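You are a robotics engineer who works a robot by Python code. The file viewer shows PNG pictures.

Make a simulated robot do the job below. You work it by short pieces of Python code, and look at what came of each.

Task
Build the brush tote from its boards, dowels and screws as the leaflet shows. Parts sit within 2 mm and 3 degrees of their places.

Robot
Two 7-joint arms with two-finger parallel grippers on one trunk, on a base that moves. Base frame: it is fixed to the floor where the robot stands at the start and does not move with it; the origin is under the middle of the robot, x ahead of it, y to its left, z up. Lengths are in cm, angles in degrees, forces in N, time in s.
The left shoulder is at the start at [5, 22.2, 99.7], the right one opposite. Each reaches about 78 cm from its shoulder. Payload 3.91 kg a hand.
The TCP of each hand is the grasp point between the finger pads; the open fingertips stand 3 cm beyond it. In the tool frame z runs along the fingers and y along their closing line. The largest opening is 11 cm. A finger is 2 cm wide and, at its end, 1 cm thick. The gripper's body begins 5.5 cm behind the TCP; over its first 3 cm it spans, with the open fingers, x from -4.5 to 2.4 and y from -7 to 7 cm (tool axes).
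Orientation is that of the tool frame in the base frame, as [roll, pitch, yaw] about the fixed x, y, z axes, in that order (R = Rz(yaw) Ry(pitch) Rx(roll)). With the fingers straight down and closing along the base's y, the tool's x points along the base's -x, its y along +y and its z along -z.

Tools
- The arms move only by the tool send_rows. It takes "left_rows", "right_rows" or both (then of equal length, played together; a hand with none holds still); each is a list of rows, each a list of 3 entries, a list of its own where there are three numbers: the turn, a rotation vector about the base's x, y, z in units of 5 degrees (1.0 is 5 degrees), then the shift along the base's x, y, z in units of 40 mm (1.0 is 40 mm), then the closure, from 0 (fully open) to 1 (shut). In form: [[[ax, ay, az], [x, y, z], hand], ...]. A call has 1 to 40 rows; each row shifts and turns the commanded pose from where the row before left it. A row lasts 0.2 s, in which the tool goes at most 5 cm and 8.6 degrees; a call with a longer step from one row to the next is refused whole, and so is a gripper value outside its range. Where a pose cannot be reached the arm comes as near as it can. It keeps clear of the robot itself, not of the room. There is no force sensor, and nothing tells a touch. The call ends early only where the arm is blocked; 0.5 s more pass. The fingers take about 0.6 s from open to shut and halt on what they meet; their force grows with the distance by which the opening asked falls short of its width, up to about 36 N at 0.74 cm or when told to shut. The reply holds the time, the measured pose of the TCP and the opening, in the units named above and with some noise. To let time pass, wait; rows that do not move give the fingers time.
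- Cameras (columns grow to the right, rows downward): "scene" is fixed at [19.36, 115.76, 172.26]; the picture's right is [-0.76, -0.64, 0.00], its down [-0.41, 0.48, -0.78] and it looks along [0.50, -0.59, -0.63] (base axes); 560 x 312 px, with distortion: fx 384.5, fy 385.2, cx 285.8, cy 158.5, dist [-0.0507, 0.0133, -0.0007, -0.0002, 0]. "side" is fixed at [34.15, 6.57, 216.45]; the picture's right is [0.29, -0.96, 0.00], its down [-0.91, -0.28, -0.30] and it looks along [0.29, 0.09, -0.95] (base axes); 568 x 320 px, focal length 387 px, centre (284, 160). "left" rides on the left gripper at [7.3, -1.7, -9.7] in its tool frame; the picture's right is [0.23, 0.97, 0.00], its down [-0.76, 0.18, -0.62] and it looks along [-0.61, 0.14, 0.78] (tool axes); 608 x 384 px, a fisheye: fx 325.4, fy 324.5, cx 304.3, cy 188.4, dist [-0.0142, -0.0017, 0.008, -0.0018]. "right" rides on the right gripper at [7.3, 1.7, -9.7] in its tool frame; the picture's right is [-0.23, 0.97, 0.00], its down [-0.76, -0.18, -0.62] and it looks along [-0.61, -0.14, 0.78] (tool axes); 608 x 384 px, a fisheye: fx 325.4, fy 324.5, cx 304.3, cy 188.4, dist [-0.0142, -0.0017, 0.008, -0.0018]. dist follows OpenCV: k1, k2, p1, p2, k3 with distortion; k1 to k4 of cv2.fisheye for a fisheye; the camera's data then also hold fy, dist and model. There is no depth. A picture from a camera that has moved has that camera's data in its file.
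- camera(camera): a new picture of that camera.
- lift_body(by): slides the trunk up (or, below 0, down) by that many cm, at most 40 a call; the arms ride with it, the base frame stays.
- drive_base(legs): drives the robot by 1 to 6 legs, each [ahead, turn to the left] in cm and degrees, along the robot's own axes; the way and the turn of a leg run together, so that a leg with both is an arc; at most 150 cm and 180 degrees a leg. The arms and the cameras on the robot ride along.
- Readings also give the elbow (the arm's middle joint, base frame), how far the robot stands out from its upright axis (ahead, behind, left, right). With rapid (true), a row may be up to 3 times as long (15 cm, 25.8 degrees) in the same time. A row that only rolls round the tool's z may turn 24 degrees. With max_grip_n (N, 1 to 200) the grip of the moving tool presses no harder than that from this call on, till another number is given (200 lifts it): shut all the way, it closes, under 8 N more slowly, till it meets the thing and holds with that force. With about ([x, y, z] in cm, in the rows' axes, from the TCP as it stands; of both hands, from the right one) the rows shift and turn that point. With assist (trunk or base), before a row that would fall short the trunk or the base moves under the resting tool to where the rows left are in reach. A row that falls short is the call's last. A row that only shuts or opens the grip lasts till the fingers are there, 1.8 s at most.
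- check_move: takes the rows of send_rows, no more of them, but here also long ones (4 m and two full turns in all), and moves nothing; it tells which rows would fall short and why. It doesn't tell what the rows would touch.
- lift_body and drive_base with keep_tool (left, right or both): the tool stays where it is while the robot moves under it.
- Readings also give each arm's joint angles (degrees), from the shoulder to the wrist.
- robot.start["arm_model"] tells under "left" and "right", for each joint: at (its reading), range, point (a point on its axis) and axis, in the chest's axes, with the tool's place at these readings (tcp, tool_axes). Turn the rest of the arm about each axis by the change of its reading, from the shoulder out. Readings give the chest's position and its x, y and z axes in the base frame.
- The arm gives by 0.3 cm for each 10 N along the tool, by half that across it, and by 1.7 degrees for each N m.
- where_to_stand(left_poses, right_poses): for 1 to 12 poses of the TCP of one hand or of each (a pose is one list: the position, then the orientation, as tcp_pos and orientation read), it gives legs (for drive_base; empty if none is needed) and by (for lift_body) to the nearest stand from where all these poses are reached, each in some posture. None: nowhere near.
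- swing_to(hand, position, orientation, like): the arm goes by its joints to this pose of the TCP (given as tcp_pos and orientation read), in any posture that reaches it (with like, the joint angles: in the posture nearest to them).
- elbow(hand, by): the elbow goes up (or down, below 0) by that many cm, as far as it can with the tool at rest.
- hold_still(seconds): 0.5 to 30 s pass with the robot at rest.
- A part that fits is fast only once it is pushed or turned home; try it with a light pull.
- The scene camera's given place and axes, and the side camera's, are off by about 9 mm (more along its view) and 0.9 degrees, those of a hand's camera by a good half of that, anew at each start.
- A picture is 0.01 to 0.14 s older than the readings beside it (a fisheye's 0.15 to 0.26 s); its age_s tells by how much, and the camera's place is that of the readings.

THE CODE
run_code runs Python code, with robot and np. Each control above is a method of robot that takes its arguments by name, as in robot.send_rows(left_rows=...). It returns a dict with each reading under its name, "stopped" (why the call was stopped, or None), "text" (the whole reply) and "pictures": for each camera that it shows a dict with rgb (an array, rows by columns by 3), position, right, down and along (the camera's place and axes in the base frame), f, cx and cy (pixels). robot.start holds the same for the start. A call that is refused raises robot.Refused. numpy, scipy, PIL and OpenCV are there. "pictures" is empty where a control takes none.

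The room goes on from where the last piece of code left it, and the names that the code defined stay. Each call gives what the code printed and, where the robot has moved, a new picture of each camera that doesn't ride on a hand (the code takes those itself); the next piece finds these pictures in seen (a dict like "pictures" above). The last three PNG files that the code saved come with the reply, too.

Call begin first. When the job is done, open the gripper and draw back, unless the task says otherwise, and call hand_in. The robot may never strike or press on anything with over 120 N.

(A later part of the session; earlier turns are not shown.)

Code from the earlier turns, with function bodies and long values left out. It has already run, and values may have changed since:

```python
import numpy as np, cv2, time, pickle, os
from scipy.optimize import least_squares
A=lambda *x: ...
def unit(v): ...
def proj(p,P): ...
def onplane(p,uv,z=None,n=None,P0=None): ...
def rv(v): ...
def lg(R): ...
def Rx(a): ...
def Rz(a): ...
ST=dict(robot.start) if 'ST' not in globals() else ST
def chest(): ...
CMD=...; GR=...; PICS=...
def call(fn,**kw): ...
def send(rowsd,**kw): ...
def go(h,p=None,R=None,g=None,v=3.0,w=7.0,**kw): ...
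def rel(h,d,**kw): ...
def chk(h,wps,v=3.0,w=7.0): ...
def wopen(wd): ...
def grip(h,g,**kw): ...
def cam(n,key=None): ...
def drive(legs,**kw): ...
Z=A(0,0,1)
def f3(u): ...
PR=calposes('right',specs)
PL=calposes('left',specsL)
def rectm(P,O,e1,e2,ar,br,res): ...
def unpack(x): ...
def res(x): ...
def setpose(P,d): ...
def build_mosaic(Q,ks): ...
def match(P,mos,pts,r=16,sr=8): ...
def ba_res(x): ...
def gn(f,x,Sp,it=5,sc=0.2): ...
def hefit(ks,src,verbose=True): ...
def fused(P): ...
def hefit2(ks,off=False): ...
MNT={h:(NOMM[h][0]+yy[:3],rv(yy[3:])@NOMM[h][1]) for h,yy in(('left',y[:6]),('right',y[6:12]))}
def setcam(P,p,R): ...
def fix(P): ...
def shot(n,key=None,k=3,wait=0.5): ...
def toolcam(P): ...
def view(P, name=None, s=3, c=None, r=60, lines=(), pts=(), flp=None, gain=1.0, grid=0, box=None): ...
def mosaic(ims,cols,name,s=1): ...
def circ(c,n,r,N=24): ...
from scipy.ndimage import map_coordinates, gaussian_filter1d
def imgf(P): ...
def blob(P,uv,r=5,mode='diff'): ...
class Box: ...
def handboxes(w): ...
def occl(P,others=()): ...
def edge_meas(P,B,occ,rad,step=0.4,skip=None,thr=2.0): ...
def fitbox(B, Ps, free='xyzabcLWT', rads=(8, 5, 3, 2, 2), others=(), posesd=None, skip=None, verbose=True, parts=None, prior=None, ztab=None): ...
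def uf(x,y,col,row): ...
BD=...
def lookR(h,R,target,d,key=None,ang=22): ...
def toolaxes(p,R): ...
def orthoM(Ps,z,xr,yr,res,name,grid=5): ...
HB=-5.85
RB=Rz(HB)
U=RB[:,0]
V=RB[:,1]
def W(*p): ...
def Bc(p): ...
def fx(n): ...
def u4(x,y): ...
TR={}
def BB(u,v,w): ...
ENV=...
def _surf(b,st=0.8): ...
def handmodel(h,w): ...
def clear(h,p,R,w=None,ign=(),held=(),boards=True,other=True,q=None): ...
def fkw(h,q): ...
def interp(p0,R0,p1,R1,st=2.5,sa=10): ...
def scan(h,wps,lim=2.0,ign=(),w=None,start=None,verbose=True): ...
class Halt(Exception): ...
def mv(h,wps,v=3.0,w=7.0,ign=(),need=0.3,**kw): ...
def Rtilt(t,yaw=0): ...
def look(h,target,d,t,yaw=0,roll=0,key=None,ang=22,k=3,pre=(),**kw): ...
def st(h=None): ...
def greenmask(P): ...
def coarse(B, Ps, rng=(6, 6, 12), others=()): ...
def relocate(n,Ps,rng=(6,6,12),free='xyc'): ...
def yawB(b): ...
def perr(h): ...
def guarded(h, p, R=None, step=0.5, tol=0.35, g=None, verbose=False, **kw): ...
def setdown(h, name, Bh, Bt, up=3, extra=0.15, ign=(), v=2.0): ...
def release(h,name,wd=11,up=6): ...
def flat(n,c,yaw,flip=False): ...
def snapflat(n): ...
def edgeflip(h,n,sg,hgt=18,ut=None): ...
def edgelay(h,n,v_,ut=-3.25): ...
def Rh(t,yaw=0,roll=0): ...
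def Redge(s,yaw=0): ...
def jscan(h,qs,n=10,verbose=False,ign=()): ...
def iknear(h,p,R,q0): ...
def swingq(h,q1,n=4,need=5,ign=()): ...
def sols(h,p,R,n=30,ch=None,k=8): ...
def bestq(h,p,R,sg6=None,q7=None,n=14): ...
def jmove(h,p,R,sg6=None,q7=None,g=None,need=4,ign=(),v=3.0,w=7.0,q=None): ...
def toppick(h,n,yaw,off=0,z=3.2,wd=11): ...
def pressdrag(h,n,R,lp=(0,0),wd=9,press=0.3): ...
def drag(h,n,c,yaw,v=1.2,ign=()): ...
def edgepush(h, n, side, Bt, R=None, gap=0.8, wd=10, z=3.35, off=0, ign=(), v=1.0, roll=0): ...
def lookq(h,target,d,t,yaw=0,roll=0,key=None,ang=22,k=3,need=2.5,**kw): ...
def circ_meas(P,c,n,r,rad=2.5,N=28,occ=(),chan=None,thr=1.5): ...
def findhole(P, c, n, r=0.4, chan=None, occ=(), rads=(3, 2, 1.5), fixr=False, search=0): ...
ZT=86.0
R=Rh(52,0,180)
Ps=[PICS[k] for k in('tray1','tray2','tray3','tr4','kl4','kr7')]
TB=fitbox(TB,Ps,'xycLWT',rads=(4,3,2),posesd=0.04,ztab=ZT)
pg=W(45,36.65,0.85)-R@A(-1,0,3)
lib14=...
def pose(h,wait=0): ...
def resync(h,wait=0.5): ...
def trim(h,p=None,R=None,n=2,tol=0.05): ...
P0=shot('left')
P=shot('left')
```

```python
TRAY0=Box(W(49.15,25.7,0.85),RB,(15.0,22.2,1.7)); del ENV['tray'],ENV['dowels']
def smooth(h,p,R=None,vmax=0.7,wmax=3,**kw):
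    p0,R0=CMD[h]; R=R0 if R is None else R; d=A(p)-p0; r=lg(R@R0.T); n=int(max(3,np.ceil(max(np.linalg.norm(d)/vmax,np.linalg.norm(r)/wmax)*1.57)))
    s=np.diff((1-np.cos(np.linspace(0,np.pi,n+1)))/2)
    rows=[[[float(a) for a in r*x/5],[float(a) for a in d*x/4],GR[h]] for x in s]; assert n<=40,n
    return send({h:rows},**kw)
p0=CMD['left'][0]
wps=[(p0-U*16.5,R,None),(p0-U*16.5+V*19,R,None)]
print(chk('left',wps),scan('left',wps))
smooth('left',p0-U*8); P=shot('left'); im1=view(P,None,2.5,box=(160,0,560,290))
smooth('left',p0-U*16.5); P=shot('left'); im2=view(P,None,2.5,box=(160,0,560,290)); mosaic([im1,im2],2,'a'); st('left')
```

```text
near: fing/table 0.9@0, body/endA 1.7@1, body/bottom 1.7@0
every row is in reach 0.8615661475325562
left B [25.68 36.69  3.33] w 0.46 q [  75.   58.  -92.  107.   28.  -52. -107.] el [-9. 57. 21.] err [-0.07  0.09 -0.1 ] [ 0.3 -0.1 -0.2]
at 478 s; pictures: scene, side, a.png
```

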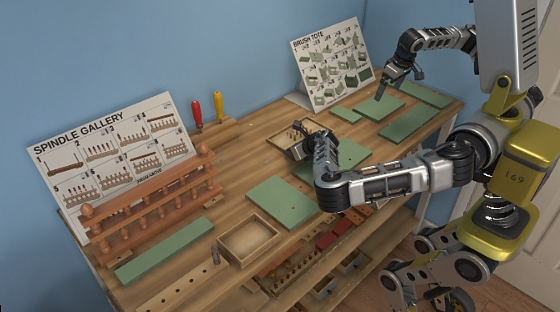

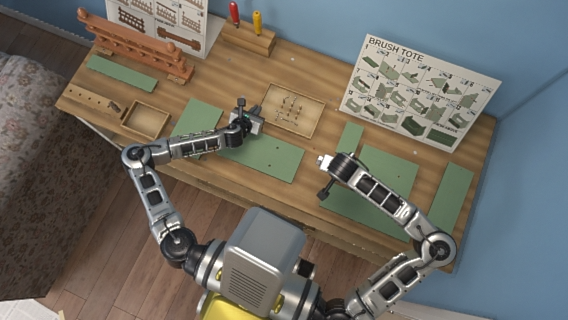

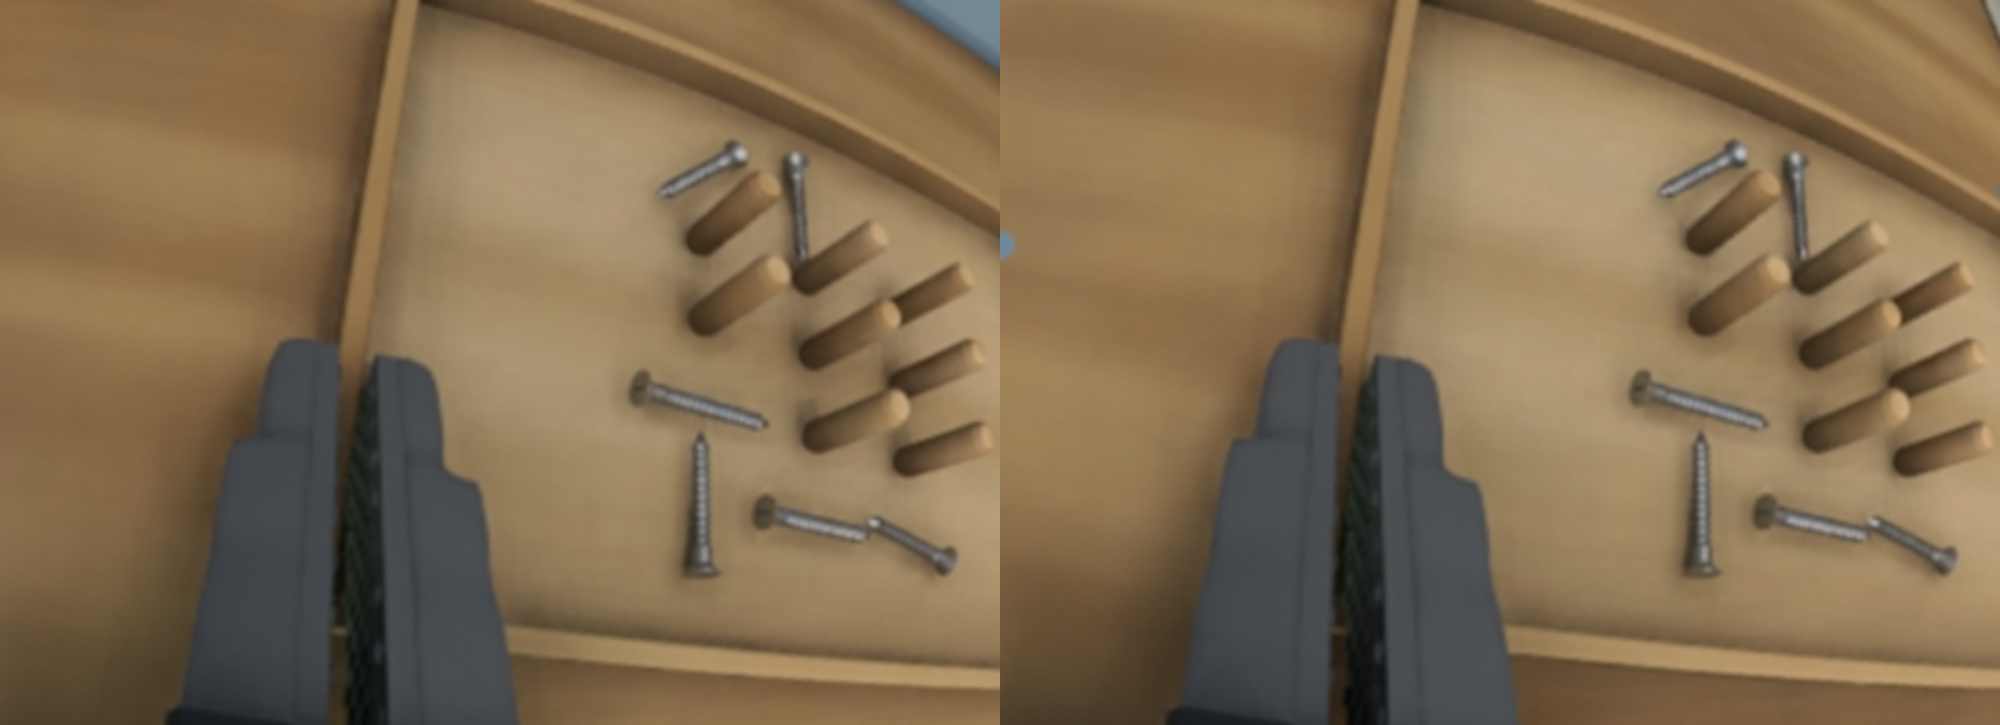

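```python
smooth('left',p0-U*16.5+V*9); smooth('left',p0-U*16.5+V*18); st('left')
grip('left',wopen(0.9),max_grip_n=200); grip('left',wopen(2.2)); rel('left',(0,0,4),v=1)
def settray(c):
    ENV['tray']=Box(W(c[0],c[1],0.85),RB,(15.0,22.2,1.7)); ENV['dowels']=Box(W(c[0]+0.1,c[1]+0.2,1.85),RB,(5.2,7.4,3.7))
settray((31.65,43.7))
mv('left',[(W(22,52,16),Rh(40,0,170))])
jmove('left',W(12,50,20),Rh(10,0,0))
st()
```

```text
left B [25.74 54.57  3.49] w 0.46 q [  78.   75.  -96.   91.   54.  -26. -139.] el [-16.  61.  23.] err [-0.01 -0.03  0.06] [ 0.2 -0.2 -0.3]
left B [12.05 50.   20.17] w 2.2 q [ 106.   74.  -85.  100.   94. -101.   27.] el [-16.  61.  29.] err [ 0.05 -0.    0.17] [ 0.   0.2 -0.1]
right B [12.17  1.9  19.88] w 10.96 q [107.  31. -86. 107.  94. -94.  76.] el [ -1. -25.  34.] err [ 0.17 -0.1  -0.04] [0.1 0.2 0.2]
at 497 s; pictures: scene, side
```

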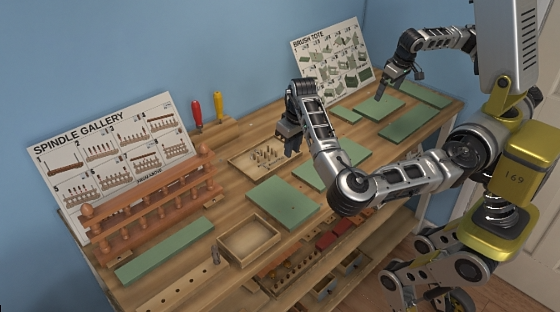

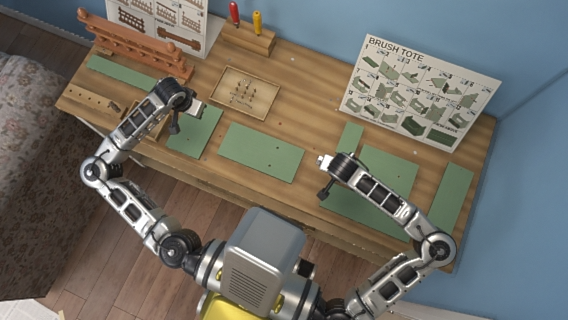

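```python
lib15=r'''
def base():
    c,C=chest(); x=C[:,0]@RB; return Bc(c)[:2],np.degrees(np.arctan2(x[1],x[0]))
def gobase(u,v,hd=0,ang=35):
    (u0,v0),h0=base(); dv=v-v0
    if abs(dv)>1.0:
        a=ang*np.sign(dv); run=abs(dv)/np.tan(np.radians(ang)); um=min(u,-33)-run; back=um-u0
        if back<-0.5: drive([[back/np.cos(np.radians(h0)),0]]); (u0,v0),h0=base(); dv=v-v0
        drive([[0,a-h0],[dv/np.sin(np.radians(a)),0],[0,hd-a]]); (u0,v0),h0=base()
    if abs(hd-h0)>1.5: drive([[0,hd-h0]]); (u0,v0),h0=base()
    if abs(u-u0)>0.6: drive([[(u-u0)/np.cos(np.radians(h0)),0]])
    resync('left'); resync('right',0); print('base at',base(),'trunk',Bc(chest()[0])[2].round(1))
'''
open('lib15.py','w').write(lib15); exec(lib15)
gobase(-30.8,22); st()
```

```text
base [7.99, 15.42, -6.4] [46.1, 29.3, 56.3, 41.6]
base [25.14, 25.34, -5.8] [46.1, 29.3, 56.4, 41.6]
base [27.17, 25.17, -6.0] [46.1, 29.3, 56.3, 41.6]
base at (array([-30.76,  22.04]), np.float64(-0.06753911335864671)) trunk 25.7
left B [11.98 61.6  20.  ] w 2.2 q [ 106.   74.  -85.  100.   94. -101.   26.] el [-16.  73.  29.] err [0.03 0.03 0.03] [-0.   0.1  0. ]
right B [12.22 13.54 20.01] w 10.96 q [107.  31. -86. 107.  94. -94.  76.] el [ -0. -14.  34.] err [-0.01  0.03 -0.01] [-0.   0.1 -0. ]
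at 505 s; pictures: scene, side
```

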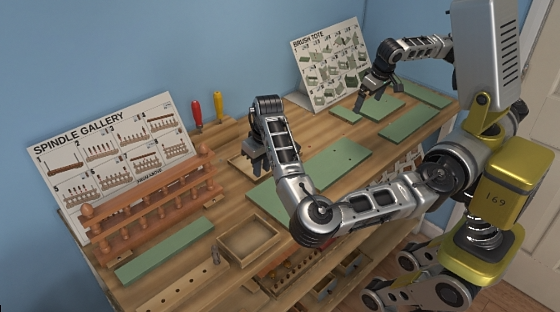

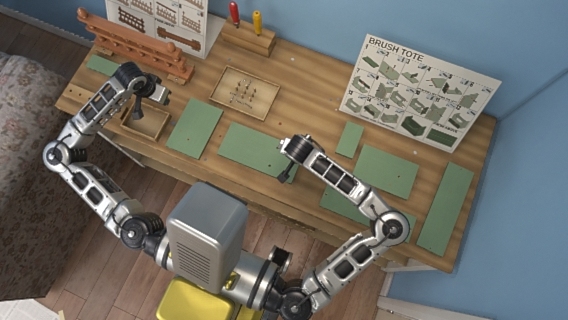

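```python
lib16=r'''
from scipy.spatial import ConvexHull
class Rod:
    # surface of revolution: origin c, axis a, profile [(s,r),...] (convex)
    def __init__(s,c,a,prof): s.c=A(c); s.a=unit(a); s.prof=list(prof)
    def at(s,t): return s.c+s.a*t
    def tf(s,p,R): return Rod(p+R@s.c,R@s.a,s.prof)
    def inv(s,p,R): return Rod(R.T@(s.c-p),R.T@s.a,s.prof)
    def basis(s):
        e=unit(np.cross(s.a,[1,0,0] if abs(s.a[0])<.9 else [0,1,0])); return np.array([e,np.cross(s.a,e),s.a]).T
    def outline(s,P,step=2.0):
        t=np.linspace(0,2*np.pi,72,endpoint=False); L=np.concatenate([np.c_[r*np.cos(t),r*np.sin(t),np.full(72,z)] for z,r in s.prof]); Bm=s.basis()
        uv=proj(P,s.c+L@Bm.T); hv=ConvexHull(uv).vertices; out=[];nr=[]; acc=0
        for i,j in zip(hv,np.roll(hv,-1)):
            d=uv[j]-uv[i]; l=np.linalg.norm(d)
            while acc<l: out.append(L[i]+(L[j]-L[i])*acc/l); nr.append(A(d[1],-d[0])/l); acc+=step
            acc-=l
        return np.array(out),np.array(nr)
    def line(s,P):
        L,_=s.outline(P,1.0); X=s.c+L@s.basis().T; return np.r_[X,X[:1]]
    def __repr__(s): return 'Rod(c=%s, a=%s)'%(s.c.round(3),s.a.round(3))
DOWEL=[(0,0.3),(0.12,0.4),(2.88,0.4),(3.0,0.3)]
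def rod_meas(P,r,rad,occ=(),srange=None,chan=None,thr=2.0,noh=False):
    im=imgf(P); L,nr=r.outline(P); X=r.c+L@r.basis().T; uv=proj(P,X); ok=(uv[:,0]>8)&(uv[:,0]<im.shape[1]-8)&(uv[:,1]>6)&(uv[:,1]<im.shape[0]-8)
    if srange: ok&=(L[:,2]>=srange[0])&(L[:,2]<=srange[1])
    for b in (list(occ) if noh else occl(P,occ)): ok&=~b.hit(P['position'],X,0.0)
    s=np.arange(-rad-2,rad+2.01,0.25); q=uv[:,None]+nr[:,None]*s[None,:,None]; tg=np.c_[-nr[:,1],nr[:,0]]
    prof=sum(np.stack([map_coordinates(im[...,k],[q[...,1]+tg[:,1:]*dt,q[...,0]+tg[:,:1]*dt],order=1,mode='nearest') for k in range(3)],-1) for dt in(-.8,0,.8))/3
    gr=np.linalg.norm(gaussian_filter1d(prof,2.0,axis=1,order=1),axis=2)*4 if chan is None else gaussian_filter1d(prof@A(chan),2.0,axis=1,order=1)*4
    g2=np.where(np.abs(s)[None]<=rad,gr,-1e9); j=np.clip(g2.argmax(1),1,len(s)-2); I=np.arange(len(j)); gm,g0,gp=gr[I,j-1],gr[I,j],gr[I,j+1]
    ok&=(g0>thr)&(g0>=gm)&(g0>=gp); off=s[j]+0.125*(gm-gp)/np.minimum(gm-2*g0+gp,-1e-9)
    return np.c_[L,uv+nr*off[:,None],nr,np.minimum(1,g0/(3*thr))][ok]
def fitrod(r,Ps,free='xyzabc',rads=(4,3,2,1.5),occ=(),srange=None,chan=None,pivot=0,prior=(0.5,8),verbose=True,thr=2.0,noh=False):
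    idx=['xyzabcr'.index(c) for c in free]; r0=r
    for rad in rads:
        Ms=[rod_meas(P,r,rad,occ,srange,chan,thr,noh) for P in Ps]; Bm=r.basis(); pv=r.at(pivot)
        def app(x):
            y=np.zeros(7); y[idx]=x; Rr=rv(y[3:6]); return pv+y[:3]+Rr@(r.c-pv),Rr@Bm,y[6]
        def f(x):
            c,Bn,dr=app(x); out=[]
            for P,m in zip(Ps,Ms):
                if len(m):
                    L=m[:,:3].copy(); L[:,:2]*=1+dr/np.linalg.norm(L[:,:2],axis=1)[:,None]
                    out.append(((proj(P,c+L@Bn.T)-m[:,3:5])*m[:,5:7]).sum(1)*m[:,7])
            return np.concatenate(out+[(c+Bn[:,2]*pivot-r0.at(pivot))/prior[0]*0.5,np.cross(Bn[:,2],r0.a)*57.3/prior[1]*0.5,x*1e-3])
        s=least_squares(f,np.zeros(len(idx)),loss='soft_l1' if rad>2 else 'cauchy',f_scale=0.5); c,Bn,dr=app(s.x); r=Rod(c,Bn[:,2],[(a,b+dr) for a,b in r.prof])
    if verbose: print(r,'n',[len(m) for m in Ms],'med %.2f'%np.median(np.abs(s.fun)),('r',np.round(r.prof[1][1],3)) if 'r' in free else '')
    return r
'''
open('lib16.py','w').write(lib16); exec(lib16)
DW={k[2:]:Rod(W(Bc(v)[0]-17.5,Bc(v)[1]+17.9,3.5),-Z,DOWEL) for k,v in TR.items() if k.startswith('d_')}
R=Rh(0,0,0)
mv('left',[(DW['R1'].c+A(0,0,8)-U*1,R,wopen(5))])
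Pa=shot('left')
mv('left',[(DW['R1'].c+A(0,0,5.5)-U*1+V*3,Rh(0,-40),None)])
Pb=shot('left')
mosaic([view(P,None,6,c=DW['M2'].at(1.5),r=(70,60),lines=[d.line(P) for d in DW.values()],flp=1) for P in(Pa,Pb)],2,'a')
```

```text
at 510 s; pictures: scene, side, a.png
```

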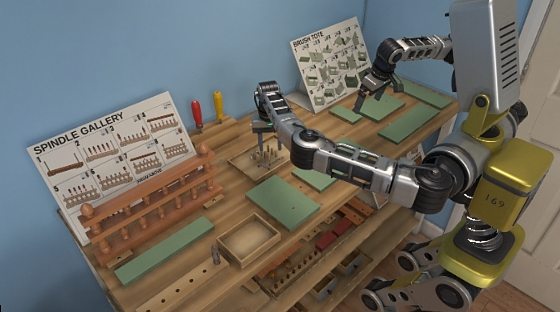

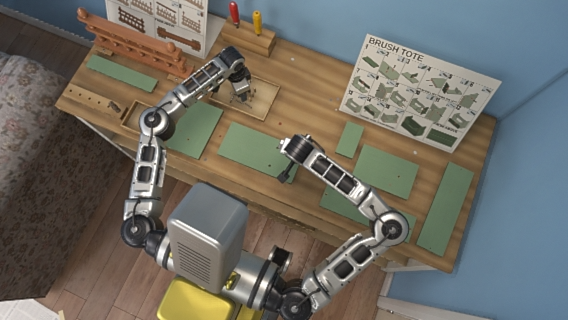

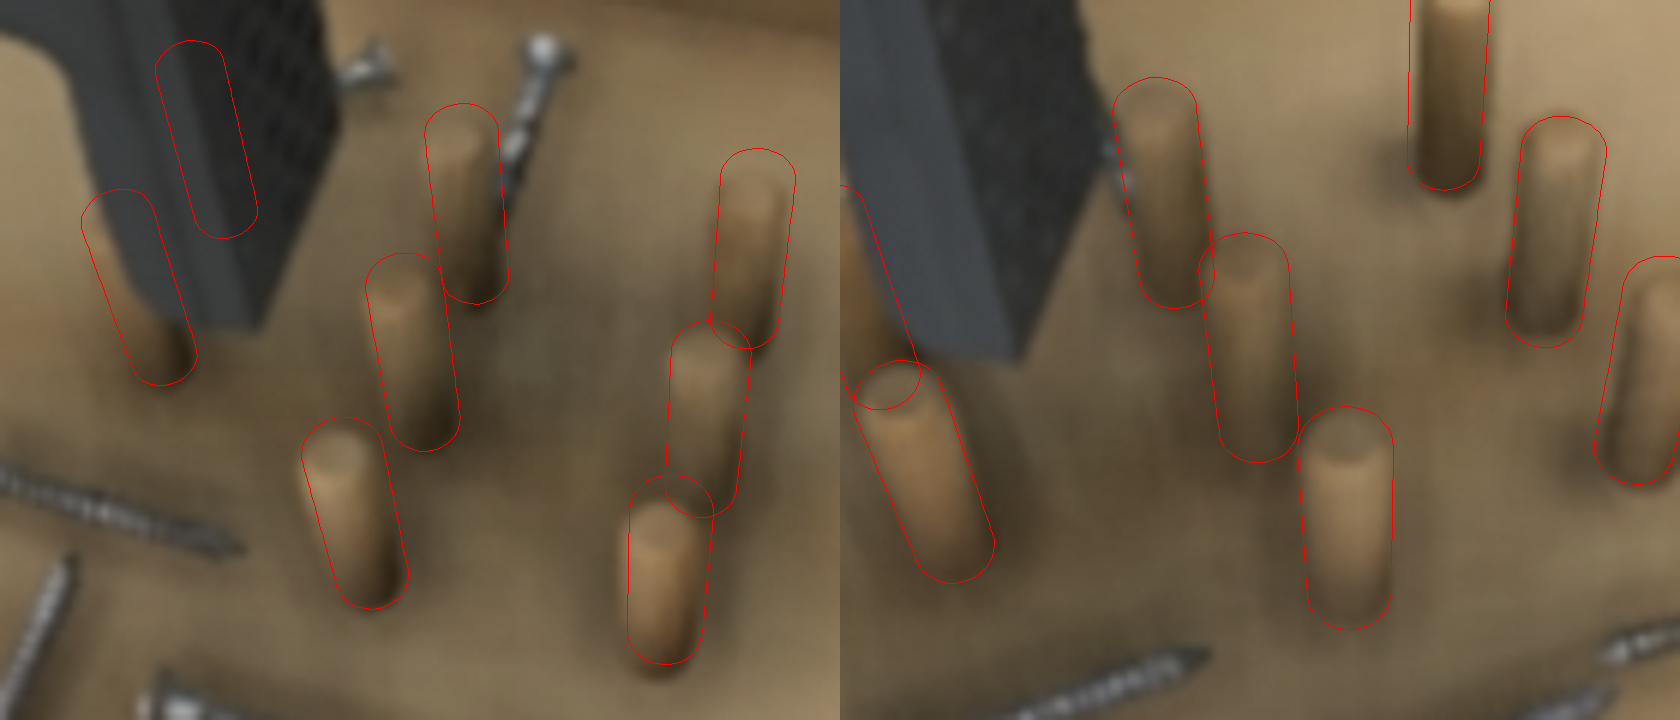

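```python
for k in DW:
    d=Rod(DW[k].c-A(0,0,0.1),-Z,DOWEL); print(k,end=' '); DW[k]=fitrod(d,[Pa,Pb],'xyz',rads=(3,2,1.5),thr=1.2,prior=(0.3,5)); print('   ',Bc(DW[k].c))
mosaic([view(P,None,6,c=DW['M2'].at(1.5),r=(70,60),lines=[d.line(P) for d in DW.values()],flp=1,gain=1.4) for P in(Pa,Pb)],2,'a')
```

```text
L1 Rod(c=[91.77 43.56 89.64], a=[ 0.  0. -1.]) n [19, 38] med 0.29 
    [31.7  47.04  3.64]
L2 Rod(c=[94.22 43.3  89.16], a=[ 0.  0. -1.]) n [0, 23] med 0.23 
    [34.16 47.03  3.16]
M1 Rod(c=[89.51 40.6  89.4 ], a=[ 0.  0. -1.]) n [26, 35] med 0.27 
    [29.75 43.86  3.4 ]
M2 Rod(c=[91.44 40.32 89.61], a=[ 0.  0. -1.]) n [26, 42] med 0.31 
    [31.69 43.78  3.61]
M3 Rod(c=[93.48 40.15 89.6 ], a=[ 0.  0. -1.]) n [33, 38] med 0.24 
    [33.74 43.81  3.6 ]
R1 Rod(c=[89.13 37.36 89.58], a=[ 0.  0. -1.]) n [25, 45] med 0.27 
    [29.69 40.6   3.58]
R2 Rod(c=[91.2  37.11 89.52], a=[ 0.  0. -1.]) n [28, 48] med 0.19 
    [31.78 40.56  3.52]
R3 Rod(c=[93.2  36.92 89.44], a=[ 0.  0. -1.]) n [36, 46] med 0.19 
    [33.79 40.57  3.45]
at 510 s; pictures: a.png
```

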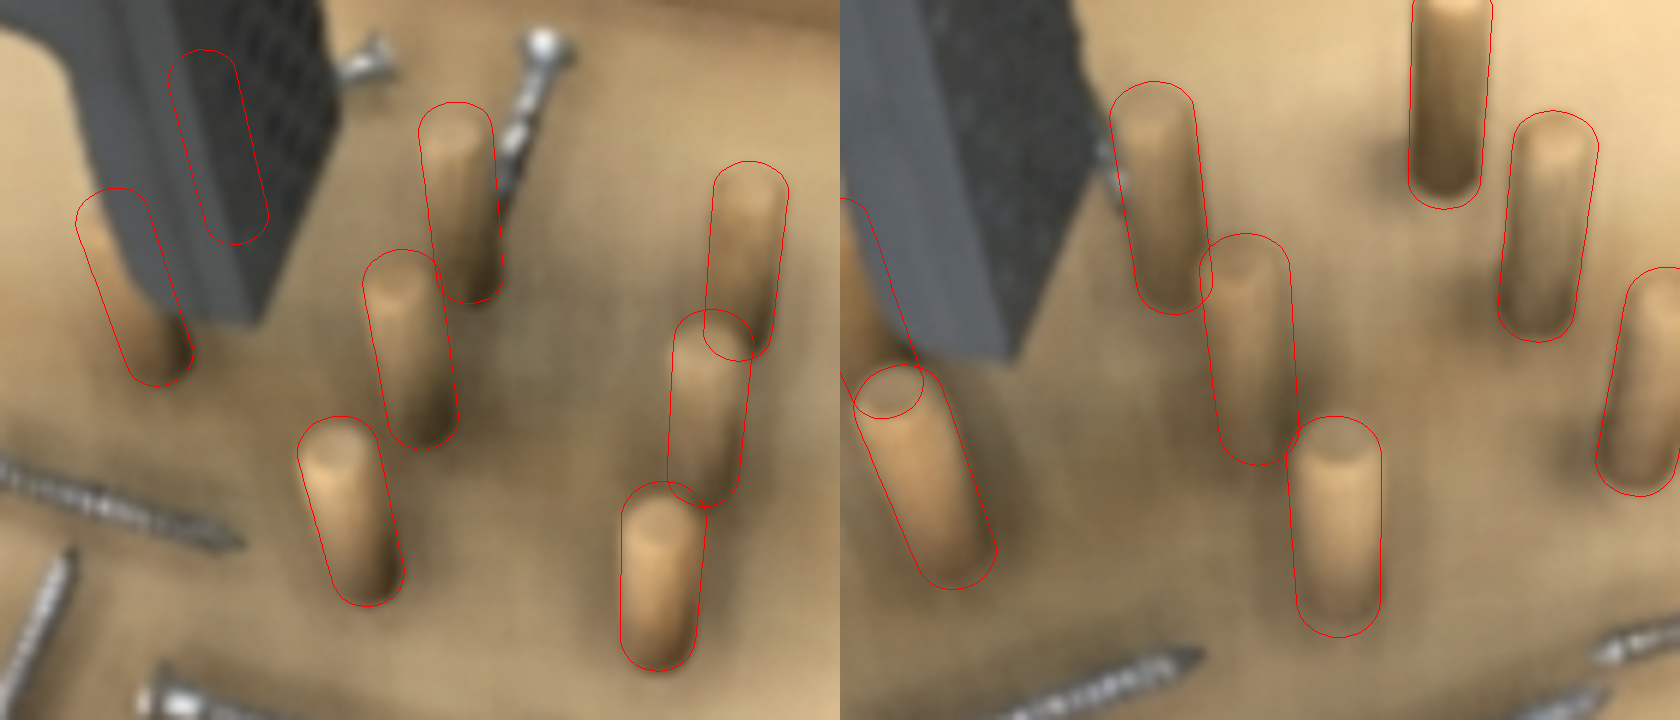

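```python
for k in DW: DW[k]=Rod(W({'1':29.72,'2':31.75,'3':33.78}[k[1]]+(2.03 if k[0]=='L' else 0),{'R':40.58,'M':43.81,'L':47.04}[k[0]],3.5),-Z,DOWEL)
def pickdowel(h,k,R,ptool,wd=2.1):
    # ptool: where the dowel's top centre is to sit in the tool frame
    d=DW[k]; pg=d.c-R@A(ptool)
    mv(h,[(pg+A(0,0,6),R,wopen(wd)),(pg+A(0,0,2.4),R,None,1.5)],ign=('dowels',)); trim(h)
    P=shot(h,wait=0); ims=[view(P,None,5,c=d.at(1),r=60,lines=[d.line(P)],flp=1,gain=1.4)]
    d2=fitrod(d,[P],'xy',rads=(3,2),thr=1.2,prior=(0.3,5),verbose=False); print('seen off',((d2.c-d.c)@RB).round(2))
    if np.linalg.norm(d2.c-d.c)>0.3: mosaic(ims,1,'a'); raise Halt('dowel not where expected')
    go(h,pg,R,v=0.6); trim(h,n=1)
    grip(h,wopen(1.25)); grip(h,1.0,max_grip_n=7); grip(h,1.0,max_grip_n=200); print('w',ST[h+'_grip_width'])
    P=shot(h); dh=d.inv(*P['tool']); dh.c[1]=0
    rel(h,(0,0,4.5),v=0.8); P=shot(h); ims.append(view(toolcam(P),None,5,c=dh.at(1),r=60,lines=[dh.line(toolcam(P))],flp=1,gain=1.4)); mosaic(ims,2,'a')
    del DW[k]; return dh
dh=pickdowel('left','R1',Rh(0),(0,0,1.6)); print(dh); st('left')
```

```text
seen off [-0.13  0.1   0.  ]
w 0.64
Rod(c=[0.06 0.   1.62], a=[-0. -0.  1.])
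left B [29.85 40.65  9.65] w 0.64 q [ 92.  18. -88.  44.  89. -94.  26.] el [ 3. 52. 27.] err [0.13 0.07 0.05] [ 0.3  0.2 -0.3]
at 521 s; pictures: scene, side, a.png
```

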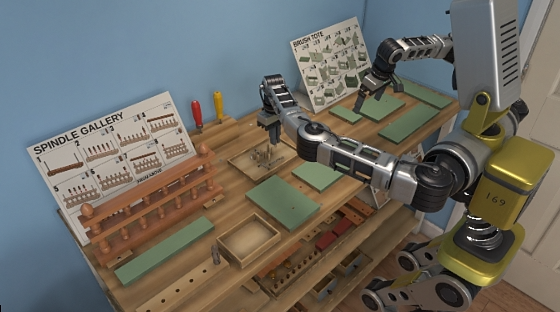

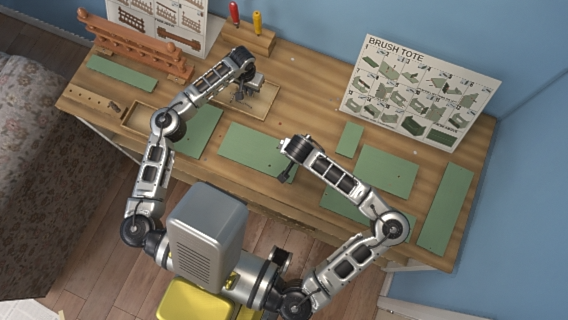

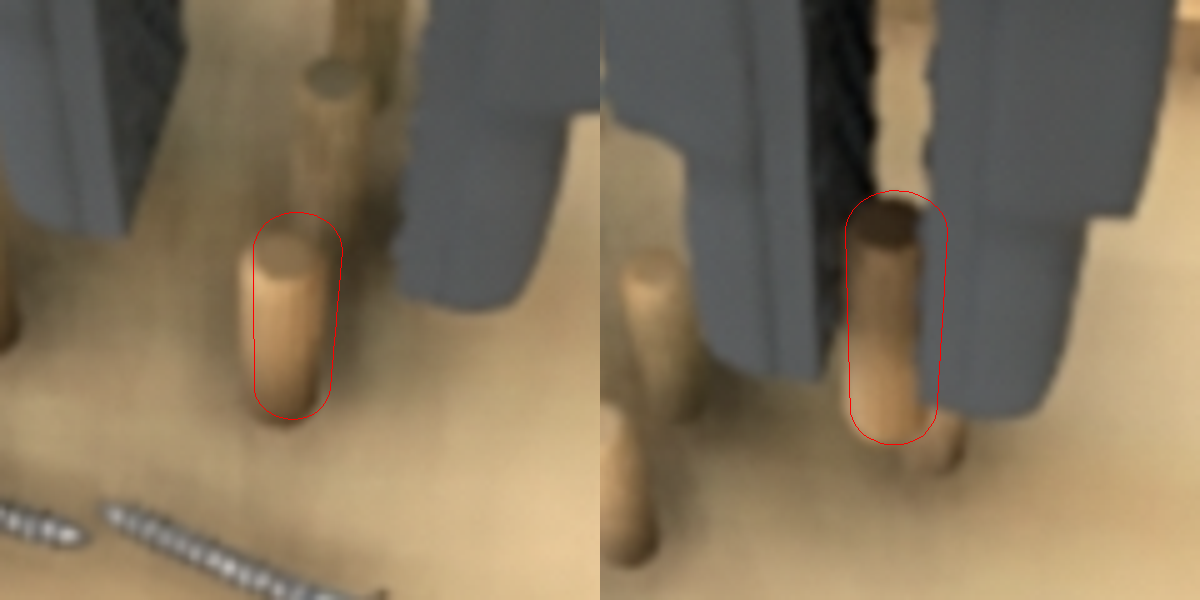

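```python
lib17=r'''
def vpose(h,target,d,elev,az,ang=28,roll=180):
    # hand camera looks at target from elevation elev, looking along bench azimuth az
    dirn=Rz(HB+az)@A(np.cos(np.radians(elev)),0,-np.sin(np.radians(elev))); c=MNT[h][0]
    dt=unit([-np.sin(np.radians(ang)),-c[1]/16,np.cos(np.radians(ang))]); xt=unit(A(1,0,0)-dt*dt[0]); Rt=np.array([xt,np.cross(dt,xt),dt]).T
    up=unit(Z-dirn*dirn[2]); Rw=np.array([up,np.cross(dirn,up),dirn]).T@Rz(roll-180); R=Rw@Rt.T
    return A(target)-dirn*d-R@c,R
def goview(h,target,d,elev,az,ang=28,roll=180,need=1.0,g=0.0,up=5,**kw):
    p,R=vpose(h,target,d,elev,az,ang,roll); back=unit(np.r_[(p-A(target))[:2],0])*2+A(0,0,up)
    if np.linalg.norm(CMD[h][0]-p)<6 and np.linalg.norm(lg(CMD[h][1]@R.T))<30: return mv(h,[(p,R,g)],need=need,**kw)
    try: mv(h,[(p+back,R,g),(p,R,g,2)],need=need,**kw)
    except Halt as e:
        print('  direct:',str(e)[:80]); jmove(h,p+back,R,g=g,need=need,**kw); mv(h,[(p,R,g,2)],need=need,**kw)
'''
open('lib17.py','w').write(lib17); exec(lib17)
b=BD['bottom']; BD['bottom']=Box(b.c,b.R@Rx(180),b.d) if b.R[2,2]<0 else b; b=BD['bottom']; print(b.R@RB)   # x toward the divider end, z up
H1=[b.pt((4.81,s*3.5,0.8)) for s in(1,-1)]; print(Bc(H1))
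H=H1[0]; R=Rh(0); pl=H+A(0,0,2)-R@dh.at(3)
mv('right',[(W(12,2,18),Rh(20,20))])
mv('left',[(np.r_[pl[:2],CMD['left'][0][2]],R),(pl,R,None,1)]); trim('left')
goview('right',H+A(0,0,1),20,42,90); st()
PL=shot('left'); PR=shot('right',wait=0); dw=dh.tf(*PL['tool'])
mosaic([view(P,None,7,c=dw.at(3),r=55,lines=[dw.line(P),(circ(H,Z,.41),1)],flp=P is PL,gain=1.4) for P in(PL,PR)],2,'a')
```

```text
[[-0.2   0.98  0.  ]
 [-0.98 -0.2  -0.  ]
 [ 0.   -0.    1.  ]]
[[16.72 24.21  1.6 ]
 [ 9.72 24.16  1.6 ]]
  near: fing/other4 0.7@0
  direct: clearance 0.7
  near: fing/other4 -1.5@1
Traceback (most recent call last):
  File "code79", line 22, in <module>
    goview('right',H+A(0,0,1),20,42,90); st()
    ~~~~~~^^^^^^^^^^^^^^^^^^^^^^^^^^^^^
Halt: clearance -1.5
at 527 s; pictures: scene, side
```

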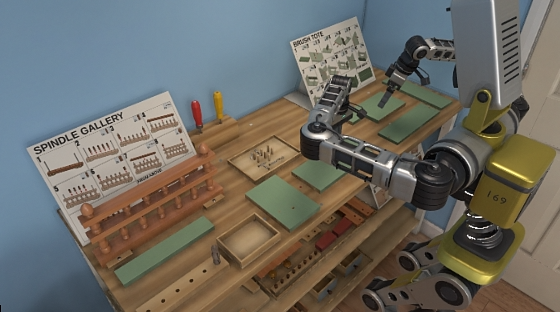

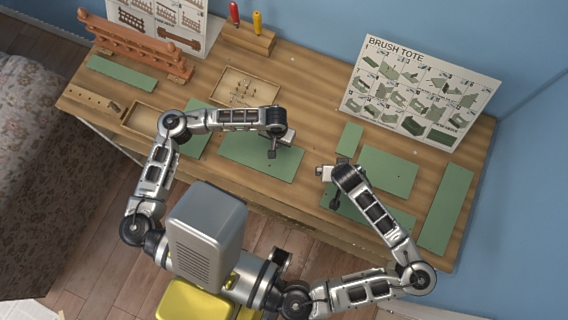

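```python
def goview(h,target,d,elev,az,ang=28,roll=180,need=1.0,g=0.0,up=4,bk=8,**kw):
    p,R=vpose(h,target,d,elev,az,ang,roll); back=-(Rz(HB+az)@A(1,0,0))*bk+A(0,0,up)
    if np.linalg.norm(CMD[h][0]-p)<8 and np.linalg.norm(lg(CMD[h][1]@R.T))<30: return mv(h,[(p,R,g)],need=need,v=2,**kw)
    try: mv(h,[(p+back,R,g),(p,R,g,2)],need=need,**kw)
    except Halt as e:
        print('  direct:',str(e)[:80]); jmove(h,p+back,R,g=g,need=need,**kw); mv(h,[(p,R,g,2)],need=need,**kw)
goview('right',H+A(0,0,1),21,42,80); st()
PL=shot('left'); PR=shot('right',wait=0); dw=dh.tf(*PL['tool'])
mosaic([view(P,None,7,c=dw.at(3),r=55,lines=[dw.line(P),(circ(H,Z,.41),1)],flp=P is PL,gain=1.4) for P in(PL,PR)],2,'a')
```

```text
left B [16.88 24.3   8.26] w 0.64 q [ 89.  14. -88.  81.  89. -92.  67.] el [ 4. 50. 26.] err [0.1  0.07 0.04] [0.3 0.2 0.1]
right B [14.87 16.73  7.51] w 10.96 q [ 60.  53. -81. 108. 138. -16. 105.] el [ -9. -23.  17.] err [ 0.14 -0.09  0.08] [ 0.3 -0.3 -0.1]
at 533 s; pictures: scene, side, a.png
```

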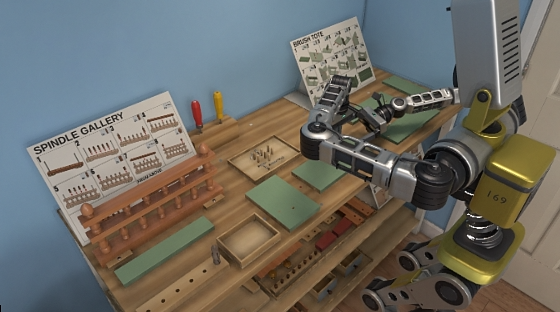

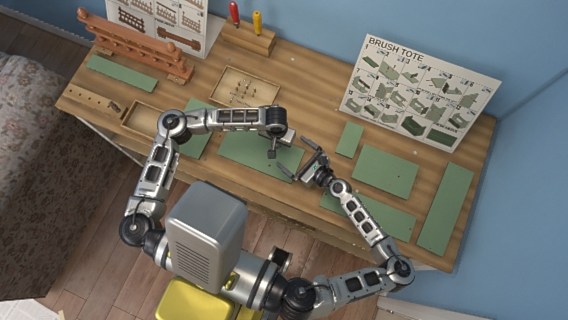

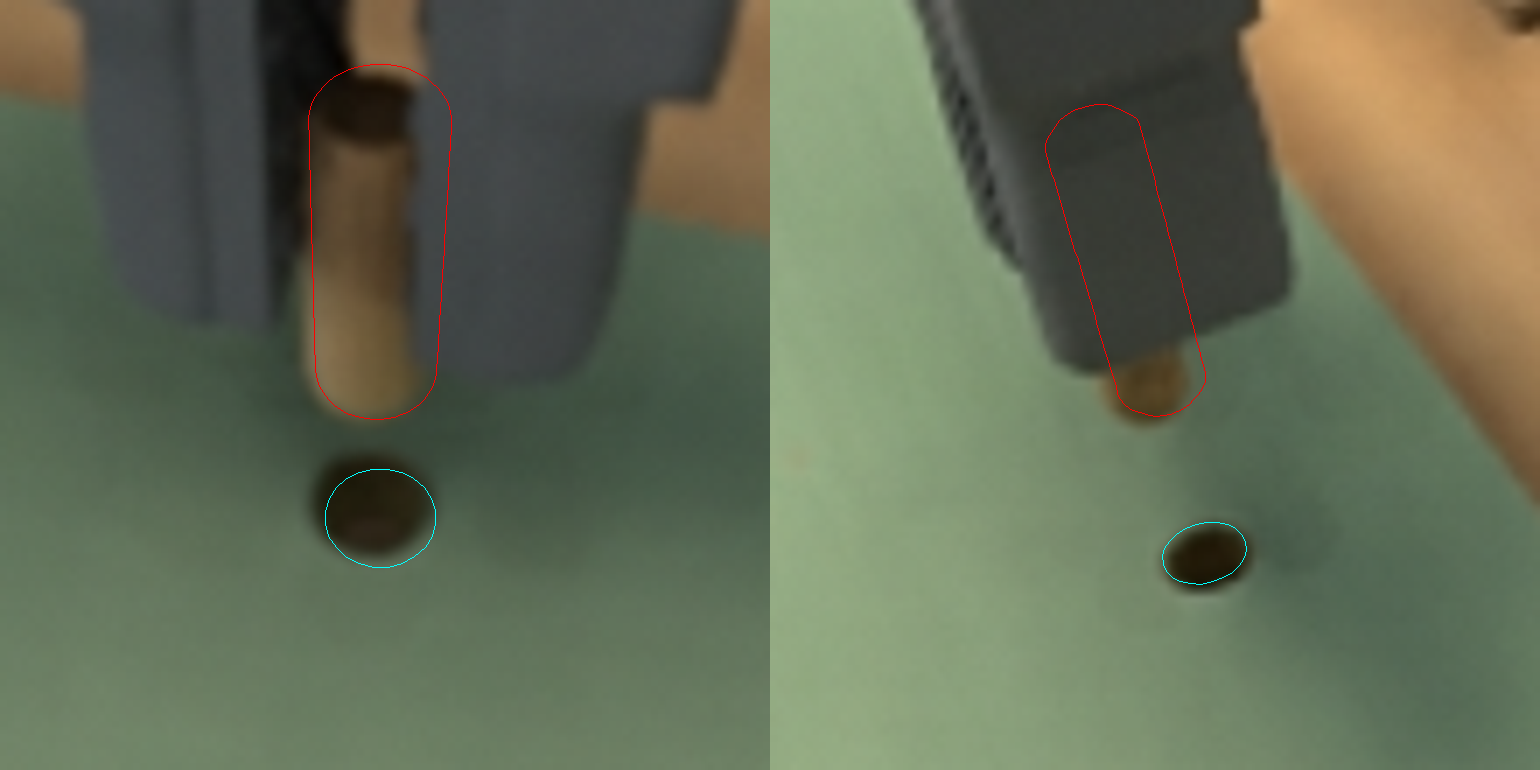

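```python
lib18=r'''
def hboxes(h,P=None):
    p,R=P['tool'] if P is not None else CMD[h]; w=ST[h+'_grip_width']; I=np.eye(3)
    B=[Box((0,s*(w/2+.55),-1.25),I,(2.1,1.15,8.6)) for s in(-1,1)]+[Box((0,s*(w/2+.85),-2.3),I,(2.1,1.75,6.4)) for s in(-1,1)]+[Box((-1,0,-12.5),I,(7.2,13,14.2)),Box((8.5,0,-12),I,(6,8,6))]
    return [b.tf(p,R) for b in B]
def register(P,boxes,holes=(),occ=(),sd=(0.07,0.1),rads=(4,2),verbose=False,wedge=0.35):
    # refine the picture's pose on known boxes and round holes (c,n,r)
    p0,R0=P['tool']; Q=P; x=np.zeros(6)
    for rad in rads:
        Ms=[edge_meas(Q,b,occl(Q,list(occ)+[c for c in boxes if c is not b]),rad) for b in boxes]
        Hs=[circ_meas(Q,c,n,r,min(rad,3),occ=list(occ)+list(boxes),chan=None) for c,n,r in holes]
        def f(x):
            q=setcam(P,p0+x[:3],rv(x[3:])@R0); out=[x[:3]/sd[0]*0.15,x[3:]/sd[1]*0.15]
            for b,m in zip(boxes,Ms):
                if len(m): out.append(((proj(q,b.pt(m[:,:3]*b.d/2))-m[:,3:5])*m[:,5:7]).sum(1)*m[:,7]*wedge)
            for (c,n,r),m in zip(holes,Hs):
                if len(m)>12:
                    e=((proj(q,c+m[:,:3]*r)-m[:,3:5])*m[:,5:7]).sum(1); out.append(e-(np.median(e) if len(m)>24 else 0))
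            return np.concatenate(out)
        s=least_squares(f,x,loss='soft_l1',f_scale=0.25); x=s.x; Q=setcam(P,p0+x[:3],rv(x[3:])@R0)
    if verbose: print('  reg',P['name'],(x[:3]@RB).round(2),x[3:].round(2),[len(m) for m in Ms],[len(m) for m in Hs],np.median(np.abs(s.fun)).round(2))
    return Q
'''
open('lib18.py','w').write(lib18); exec(lib18)
def measdowel(h,dh,boxes,holes,Hc,n,name='a',free='xyz',use=None):
    o='left' if h=='right' else 'right'
    Pa=shot(h); Pb=shot(o,wait=0); dw=dh.tf(*Pa['tool']); dbox=Box(dw.at(1.5),dw.basis(),(0.9,0.9,3.1))
    Qa=register(Pa,boxes,holes,occ=hboxes(o,Pb)+[dbox],verbose=True); Qb=register(Pb,boxes,holes,occ=hboxes(h,Pa)+[dbox],verbose=True)
    dw=dh.tf(*Qa['tool'])
    d2=fitrod(dw,[Qa,Qb],free,rads=(3,2,1.5),occ=hboxes(h,Qa)+list(boxes),pivot=3,prior=(0.15,2),thr=1.2,noh=True,srange=(1.0,3))
    dn=d2.inv(*Qa['tool']); tip=d2.at(3); print('in hand',dn,'tip-hole',((tip-Hc)@RB).round(2),'tilt',(np.cross(d2.a,-n)*57.3@RB).round(1))
    mosaic([view(P,None,7,c=tip,r=50,lines=[d2.line(P),(circ(Hc,n,.41),1)],flp=P['down'][2]>0,gain=1.4) for P in(Qa,Qb)],2,name)
    return dn,d2
holes=[(x,Z,0.41) for x in H1]
dn,d2=measdowel('left',dh,[BD['bottom']],holes,H,Z)
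```

```text
reg left [-0.06 -0.07 -0.04] [-0.17  0.05 -0.02] [118] [28, 0] 0.03
  reg right [-0.    0.07  0.01] [ 0.08  0.   -0.06] [87] [28, 28] 0.04
Rod(c=[74.48 22.42 92.7 ], a=[-0. -0. -1.]) n [13, 10] med 0.11 
in hand Rod(c=[0.14 0.04 1.48], a=[-0. -0.  1.]) tip-hole [-0.08  0.02  2.1 ] tilt [ 0.1 -0.1  0. ]
at 533 s; pictures: scene, side, a.png
```

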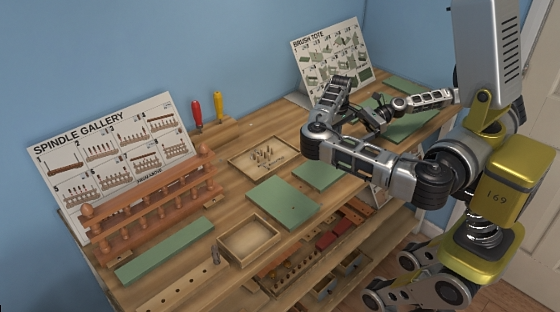

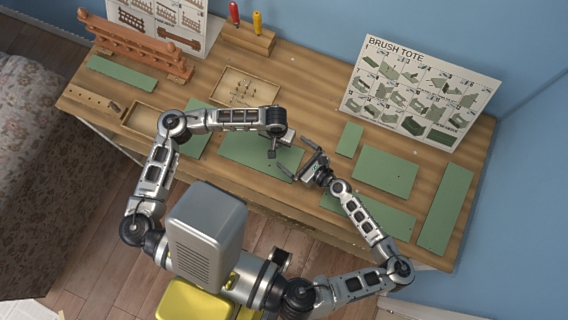

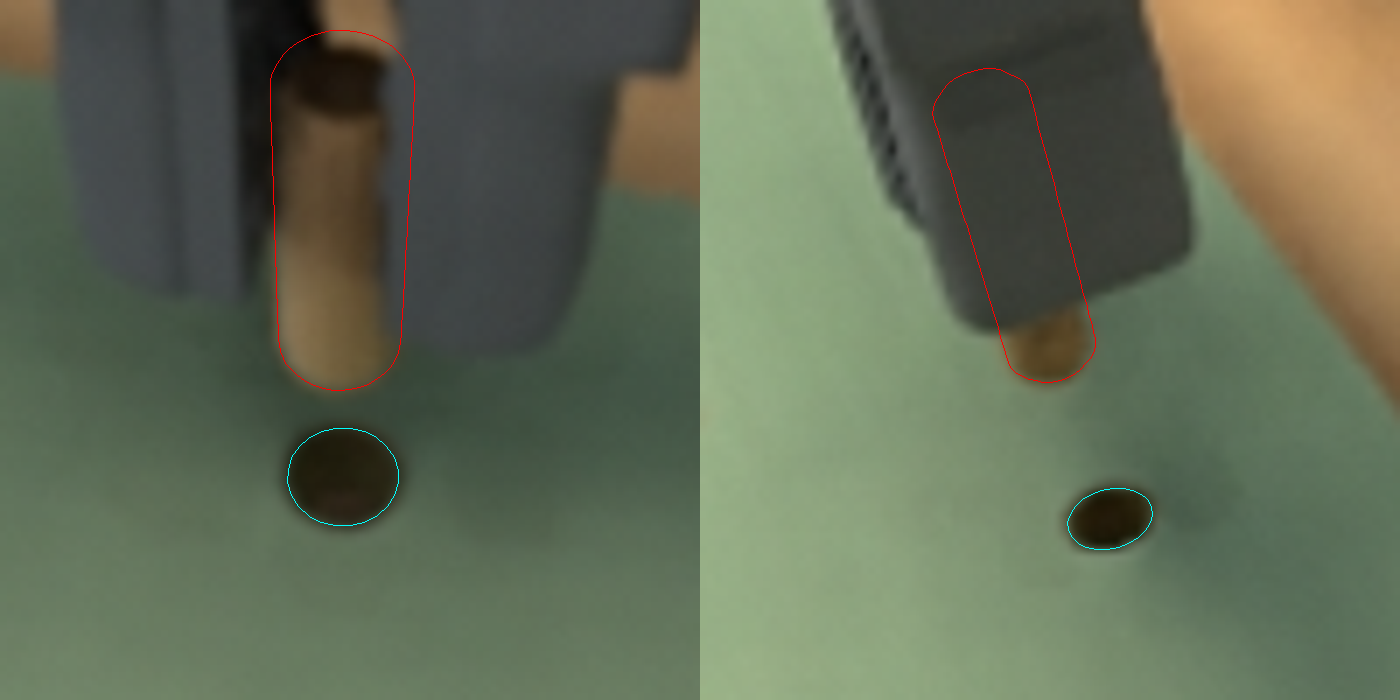

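```python
dh=dn; e=d2.at(3)-H
rel('left',-e+A(0,0,0.7),v=0.5)
dn,d2=measdowel('left',dh,[BD['bottom']],holes,H,Z,'a')
e=d2.at(3)-H; rel('left',np.r_[-e[:2],0],v=0.5)
def feed(h,dirn,dist,step,reg=None,tol=0.5,log=True,g=None):
    # push along dirn in steps, logging commanded travel and true travel
    def meas():
        P=shot(h,k=1 if reg is None else 2)
        return (P if reg is None else reg(P))['tool']
    m0,R0=meas(); c0=CMD[h][0]; out=[]
    for i in range(int(round(dist/step))):
        rel(h,dirn*step,v=0.5); m,R=meas(); cm=(CMD[h][0]-c0)@dirn; tr=(m-m0)@dirn; out.append((cm,tr))
        if log: print('   cmd %.2f true %.2f lag %.2f side %s turn %s'%(cm,tr,cm-tr,((m-m0-dirn*tr)@RB).round(2),(lg(R@R0.T)@RB).round(1)))
        if cm-tr>tol: break
    return out
regb=lambda P:register(P,[BD['bottom']],[holes[1]],occ=hboxes('right'))
print('gap',e[2]); o=feed('left',-Z,2.4,0.2,regb,tol=0.45)
PL=shot('left'); PR=shot('right',wait=0); dw=dn.tf(*PL['tool'])
mosaic([view(P,None,7,c=H,r=50,lines=[dw.line(P),(circ(H,Z,.41),1)],flp=P is PL,gain=1.4) for P in(PL,PR)],2,'b')
```

```text
reg left [ 0.03  0.   -0.04] [-0.06  0.18  0.08] [104] [13, 0] 0.04
  reg right [-0.01  0.07  0.01] [ 0.08  0.02 -0.06] [78] [21, 28] 0.03
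Rod(c=[74.59 22.32 91.28], a=[-0. -0. -1.]) n [13, 6] med 0.10 
in hand Rod(c=[0.14 0.04 1.49], a=[-0. -0.  1.]) tip-hole [ 0.03 -0.06  0.68] tilt [ 0.  -0.3  0. ]
gap 0.6845560618117759
   cmd 0.20 true 0.22 lag -0.02 side [ 0.01 -0.02  0.  ] turn [0.1 0.  0. ]
   cmd 0.40 true 0.42 lag -0.02 side [-0.   -0.01  0.  ] turn [0. 0. 0.]
   cmd 0.60 true 0.62 lag -0.02 side [-0.01 -0.01  0.  ] turn [ 0. -0.  0.]
   cmd 0.80 true 0.83 lag -0.03 side [-0.01 -0.01  0.  ] turn [ 0. -0.  0.]
   cmd 1.00 true 1.00 lag -0.00 side [0.11 0.05 0.  ] turn [ 0.  -0.1  0.2]
   cmd 1.20 true 1.21 lag -0.01 side [0.08 0.07 0.  ] turn [-0.1 -0.   0.2]
   cmd 1.40 true 1.26 lag 0.14 side [0.08 0.07 0.  ] turn [-0.1 -0.   0.2]
   cmd 1.60 true 1.43 lag 0.17 side [0.28 0.08 0.  ] turn [-0.1  0.   0.5]
   cmd 1.80 true 1.50 lag 0.30 side [0.36 0.09 0.  ] turn [-0.3 -0.   0.5]
   cmd 2.00 true 1.55 lag 0.45 side [0.36 0.1  0.  ] turn [-0.4 -0.1  0.6]
   cmd 2.20 true 1.67 lag 0.53 side [0.36 0.11 0.  ] turn [-0.4  0.   0.6]
at 547 s; pictures: scene, side, a.png, b.png
```

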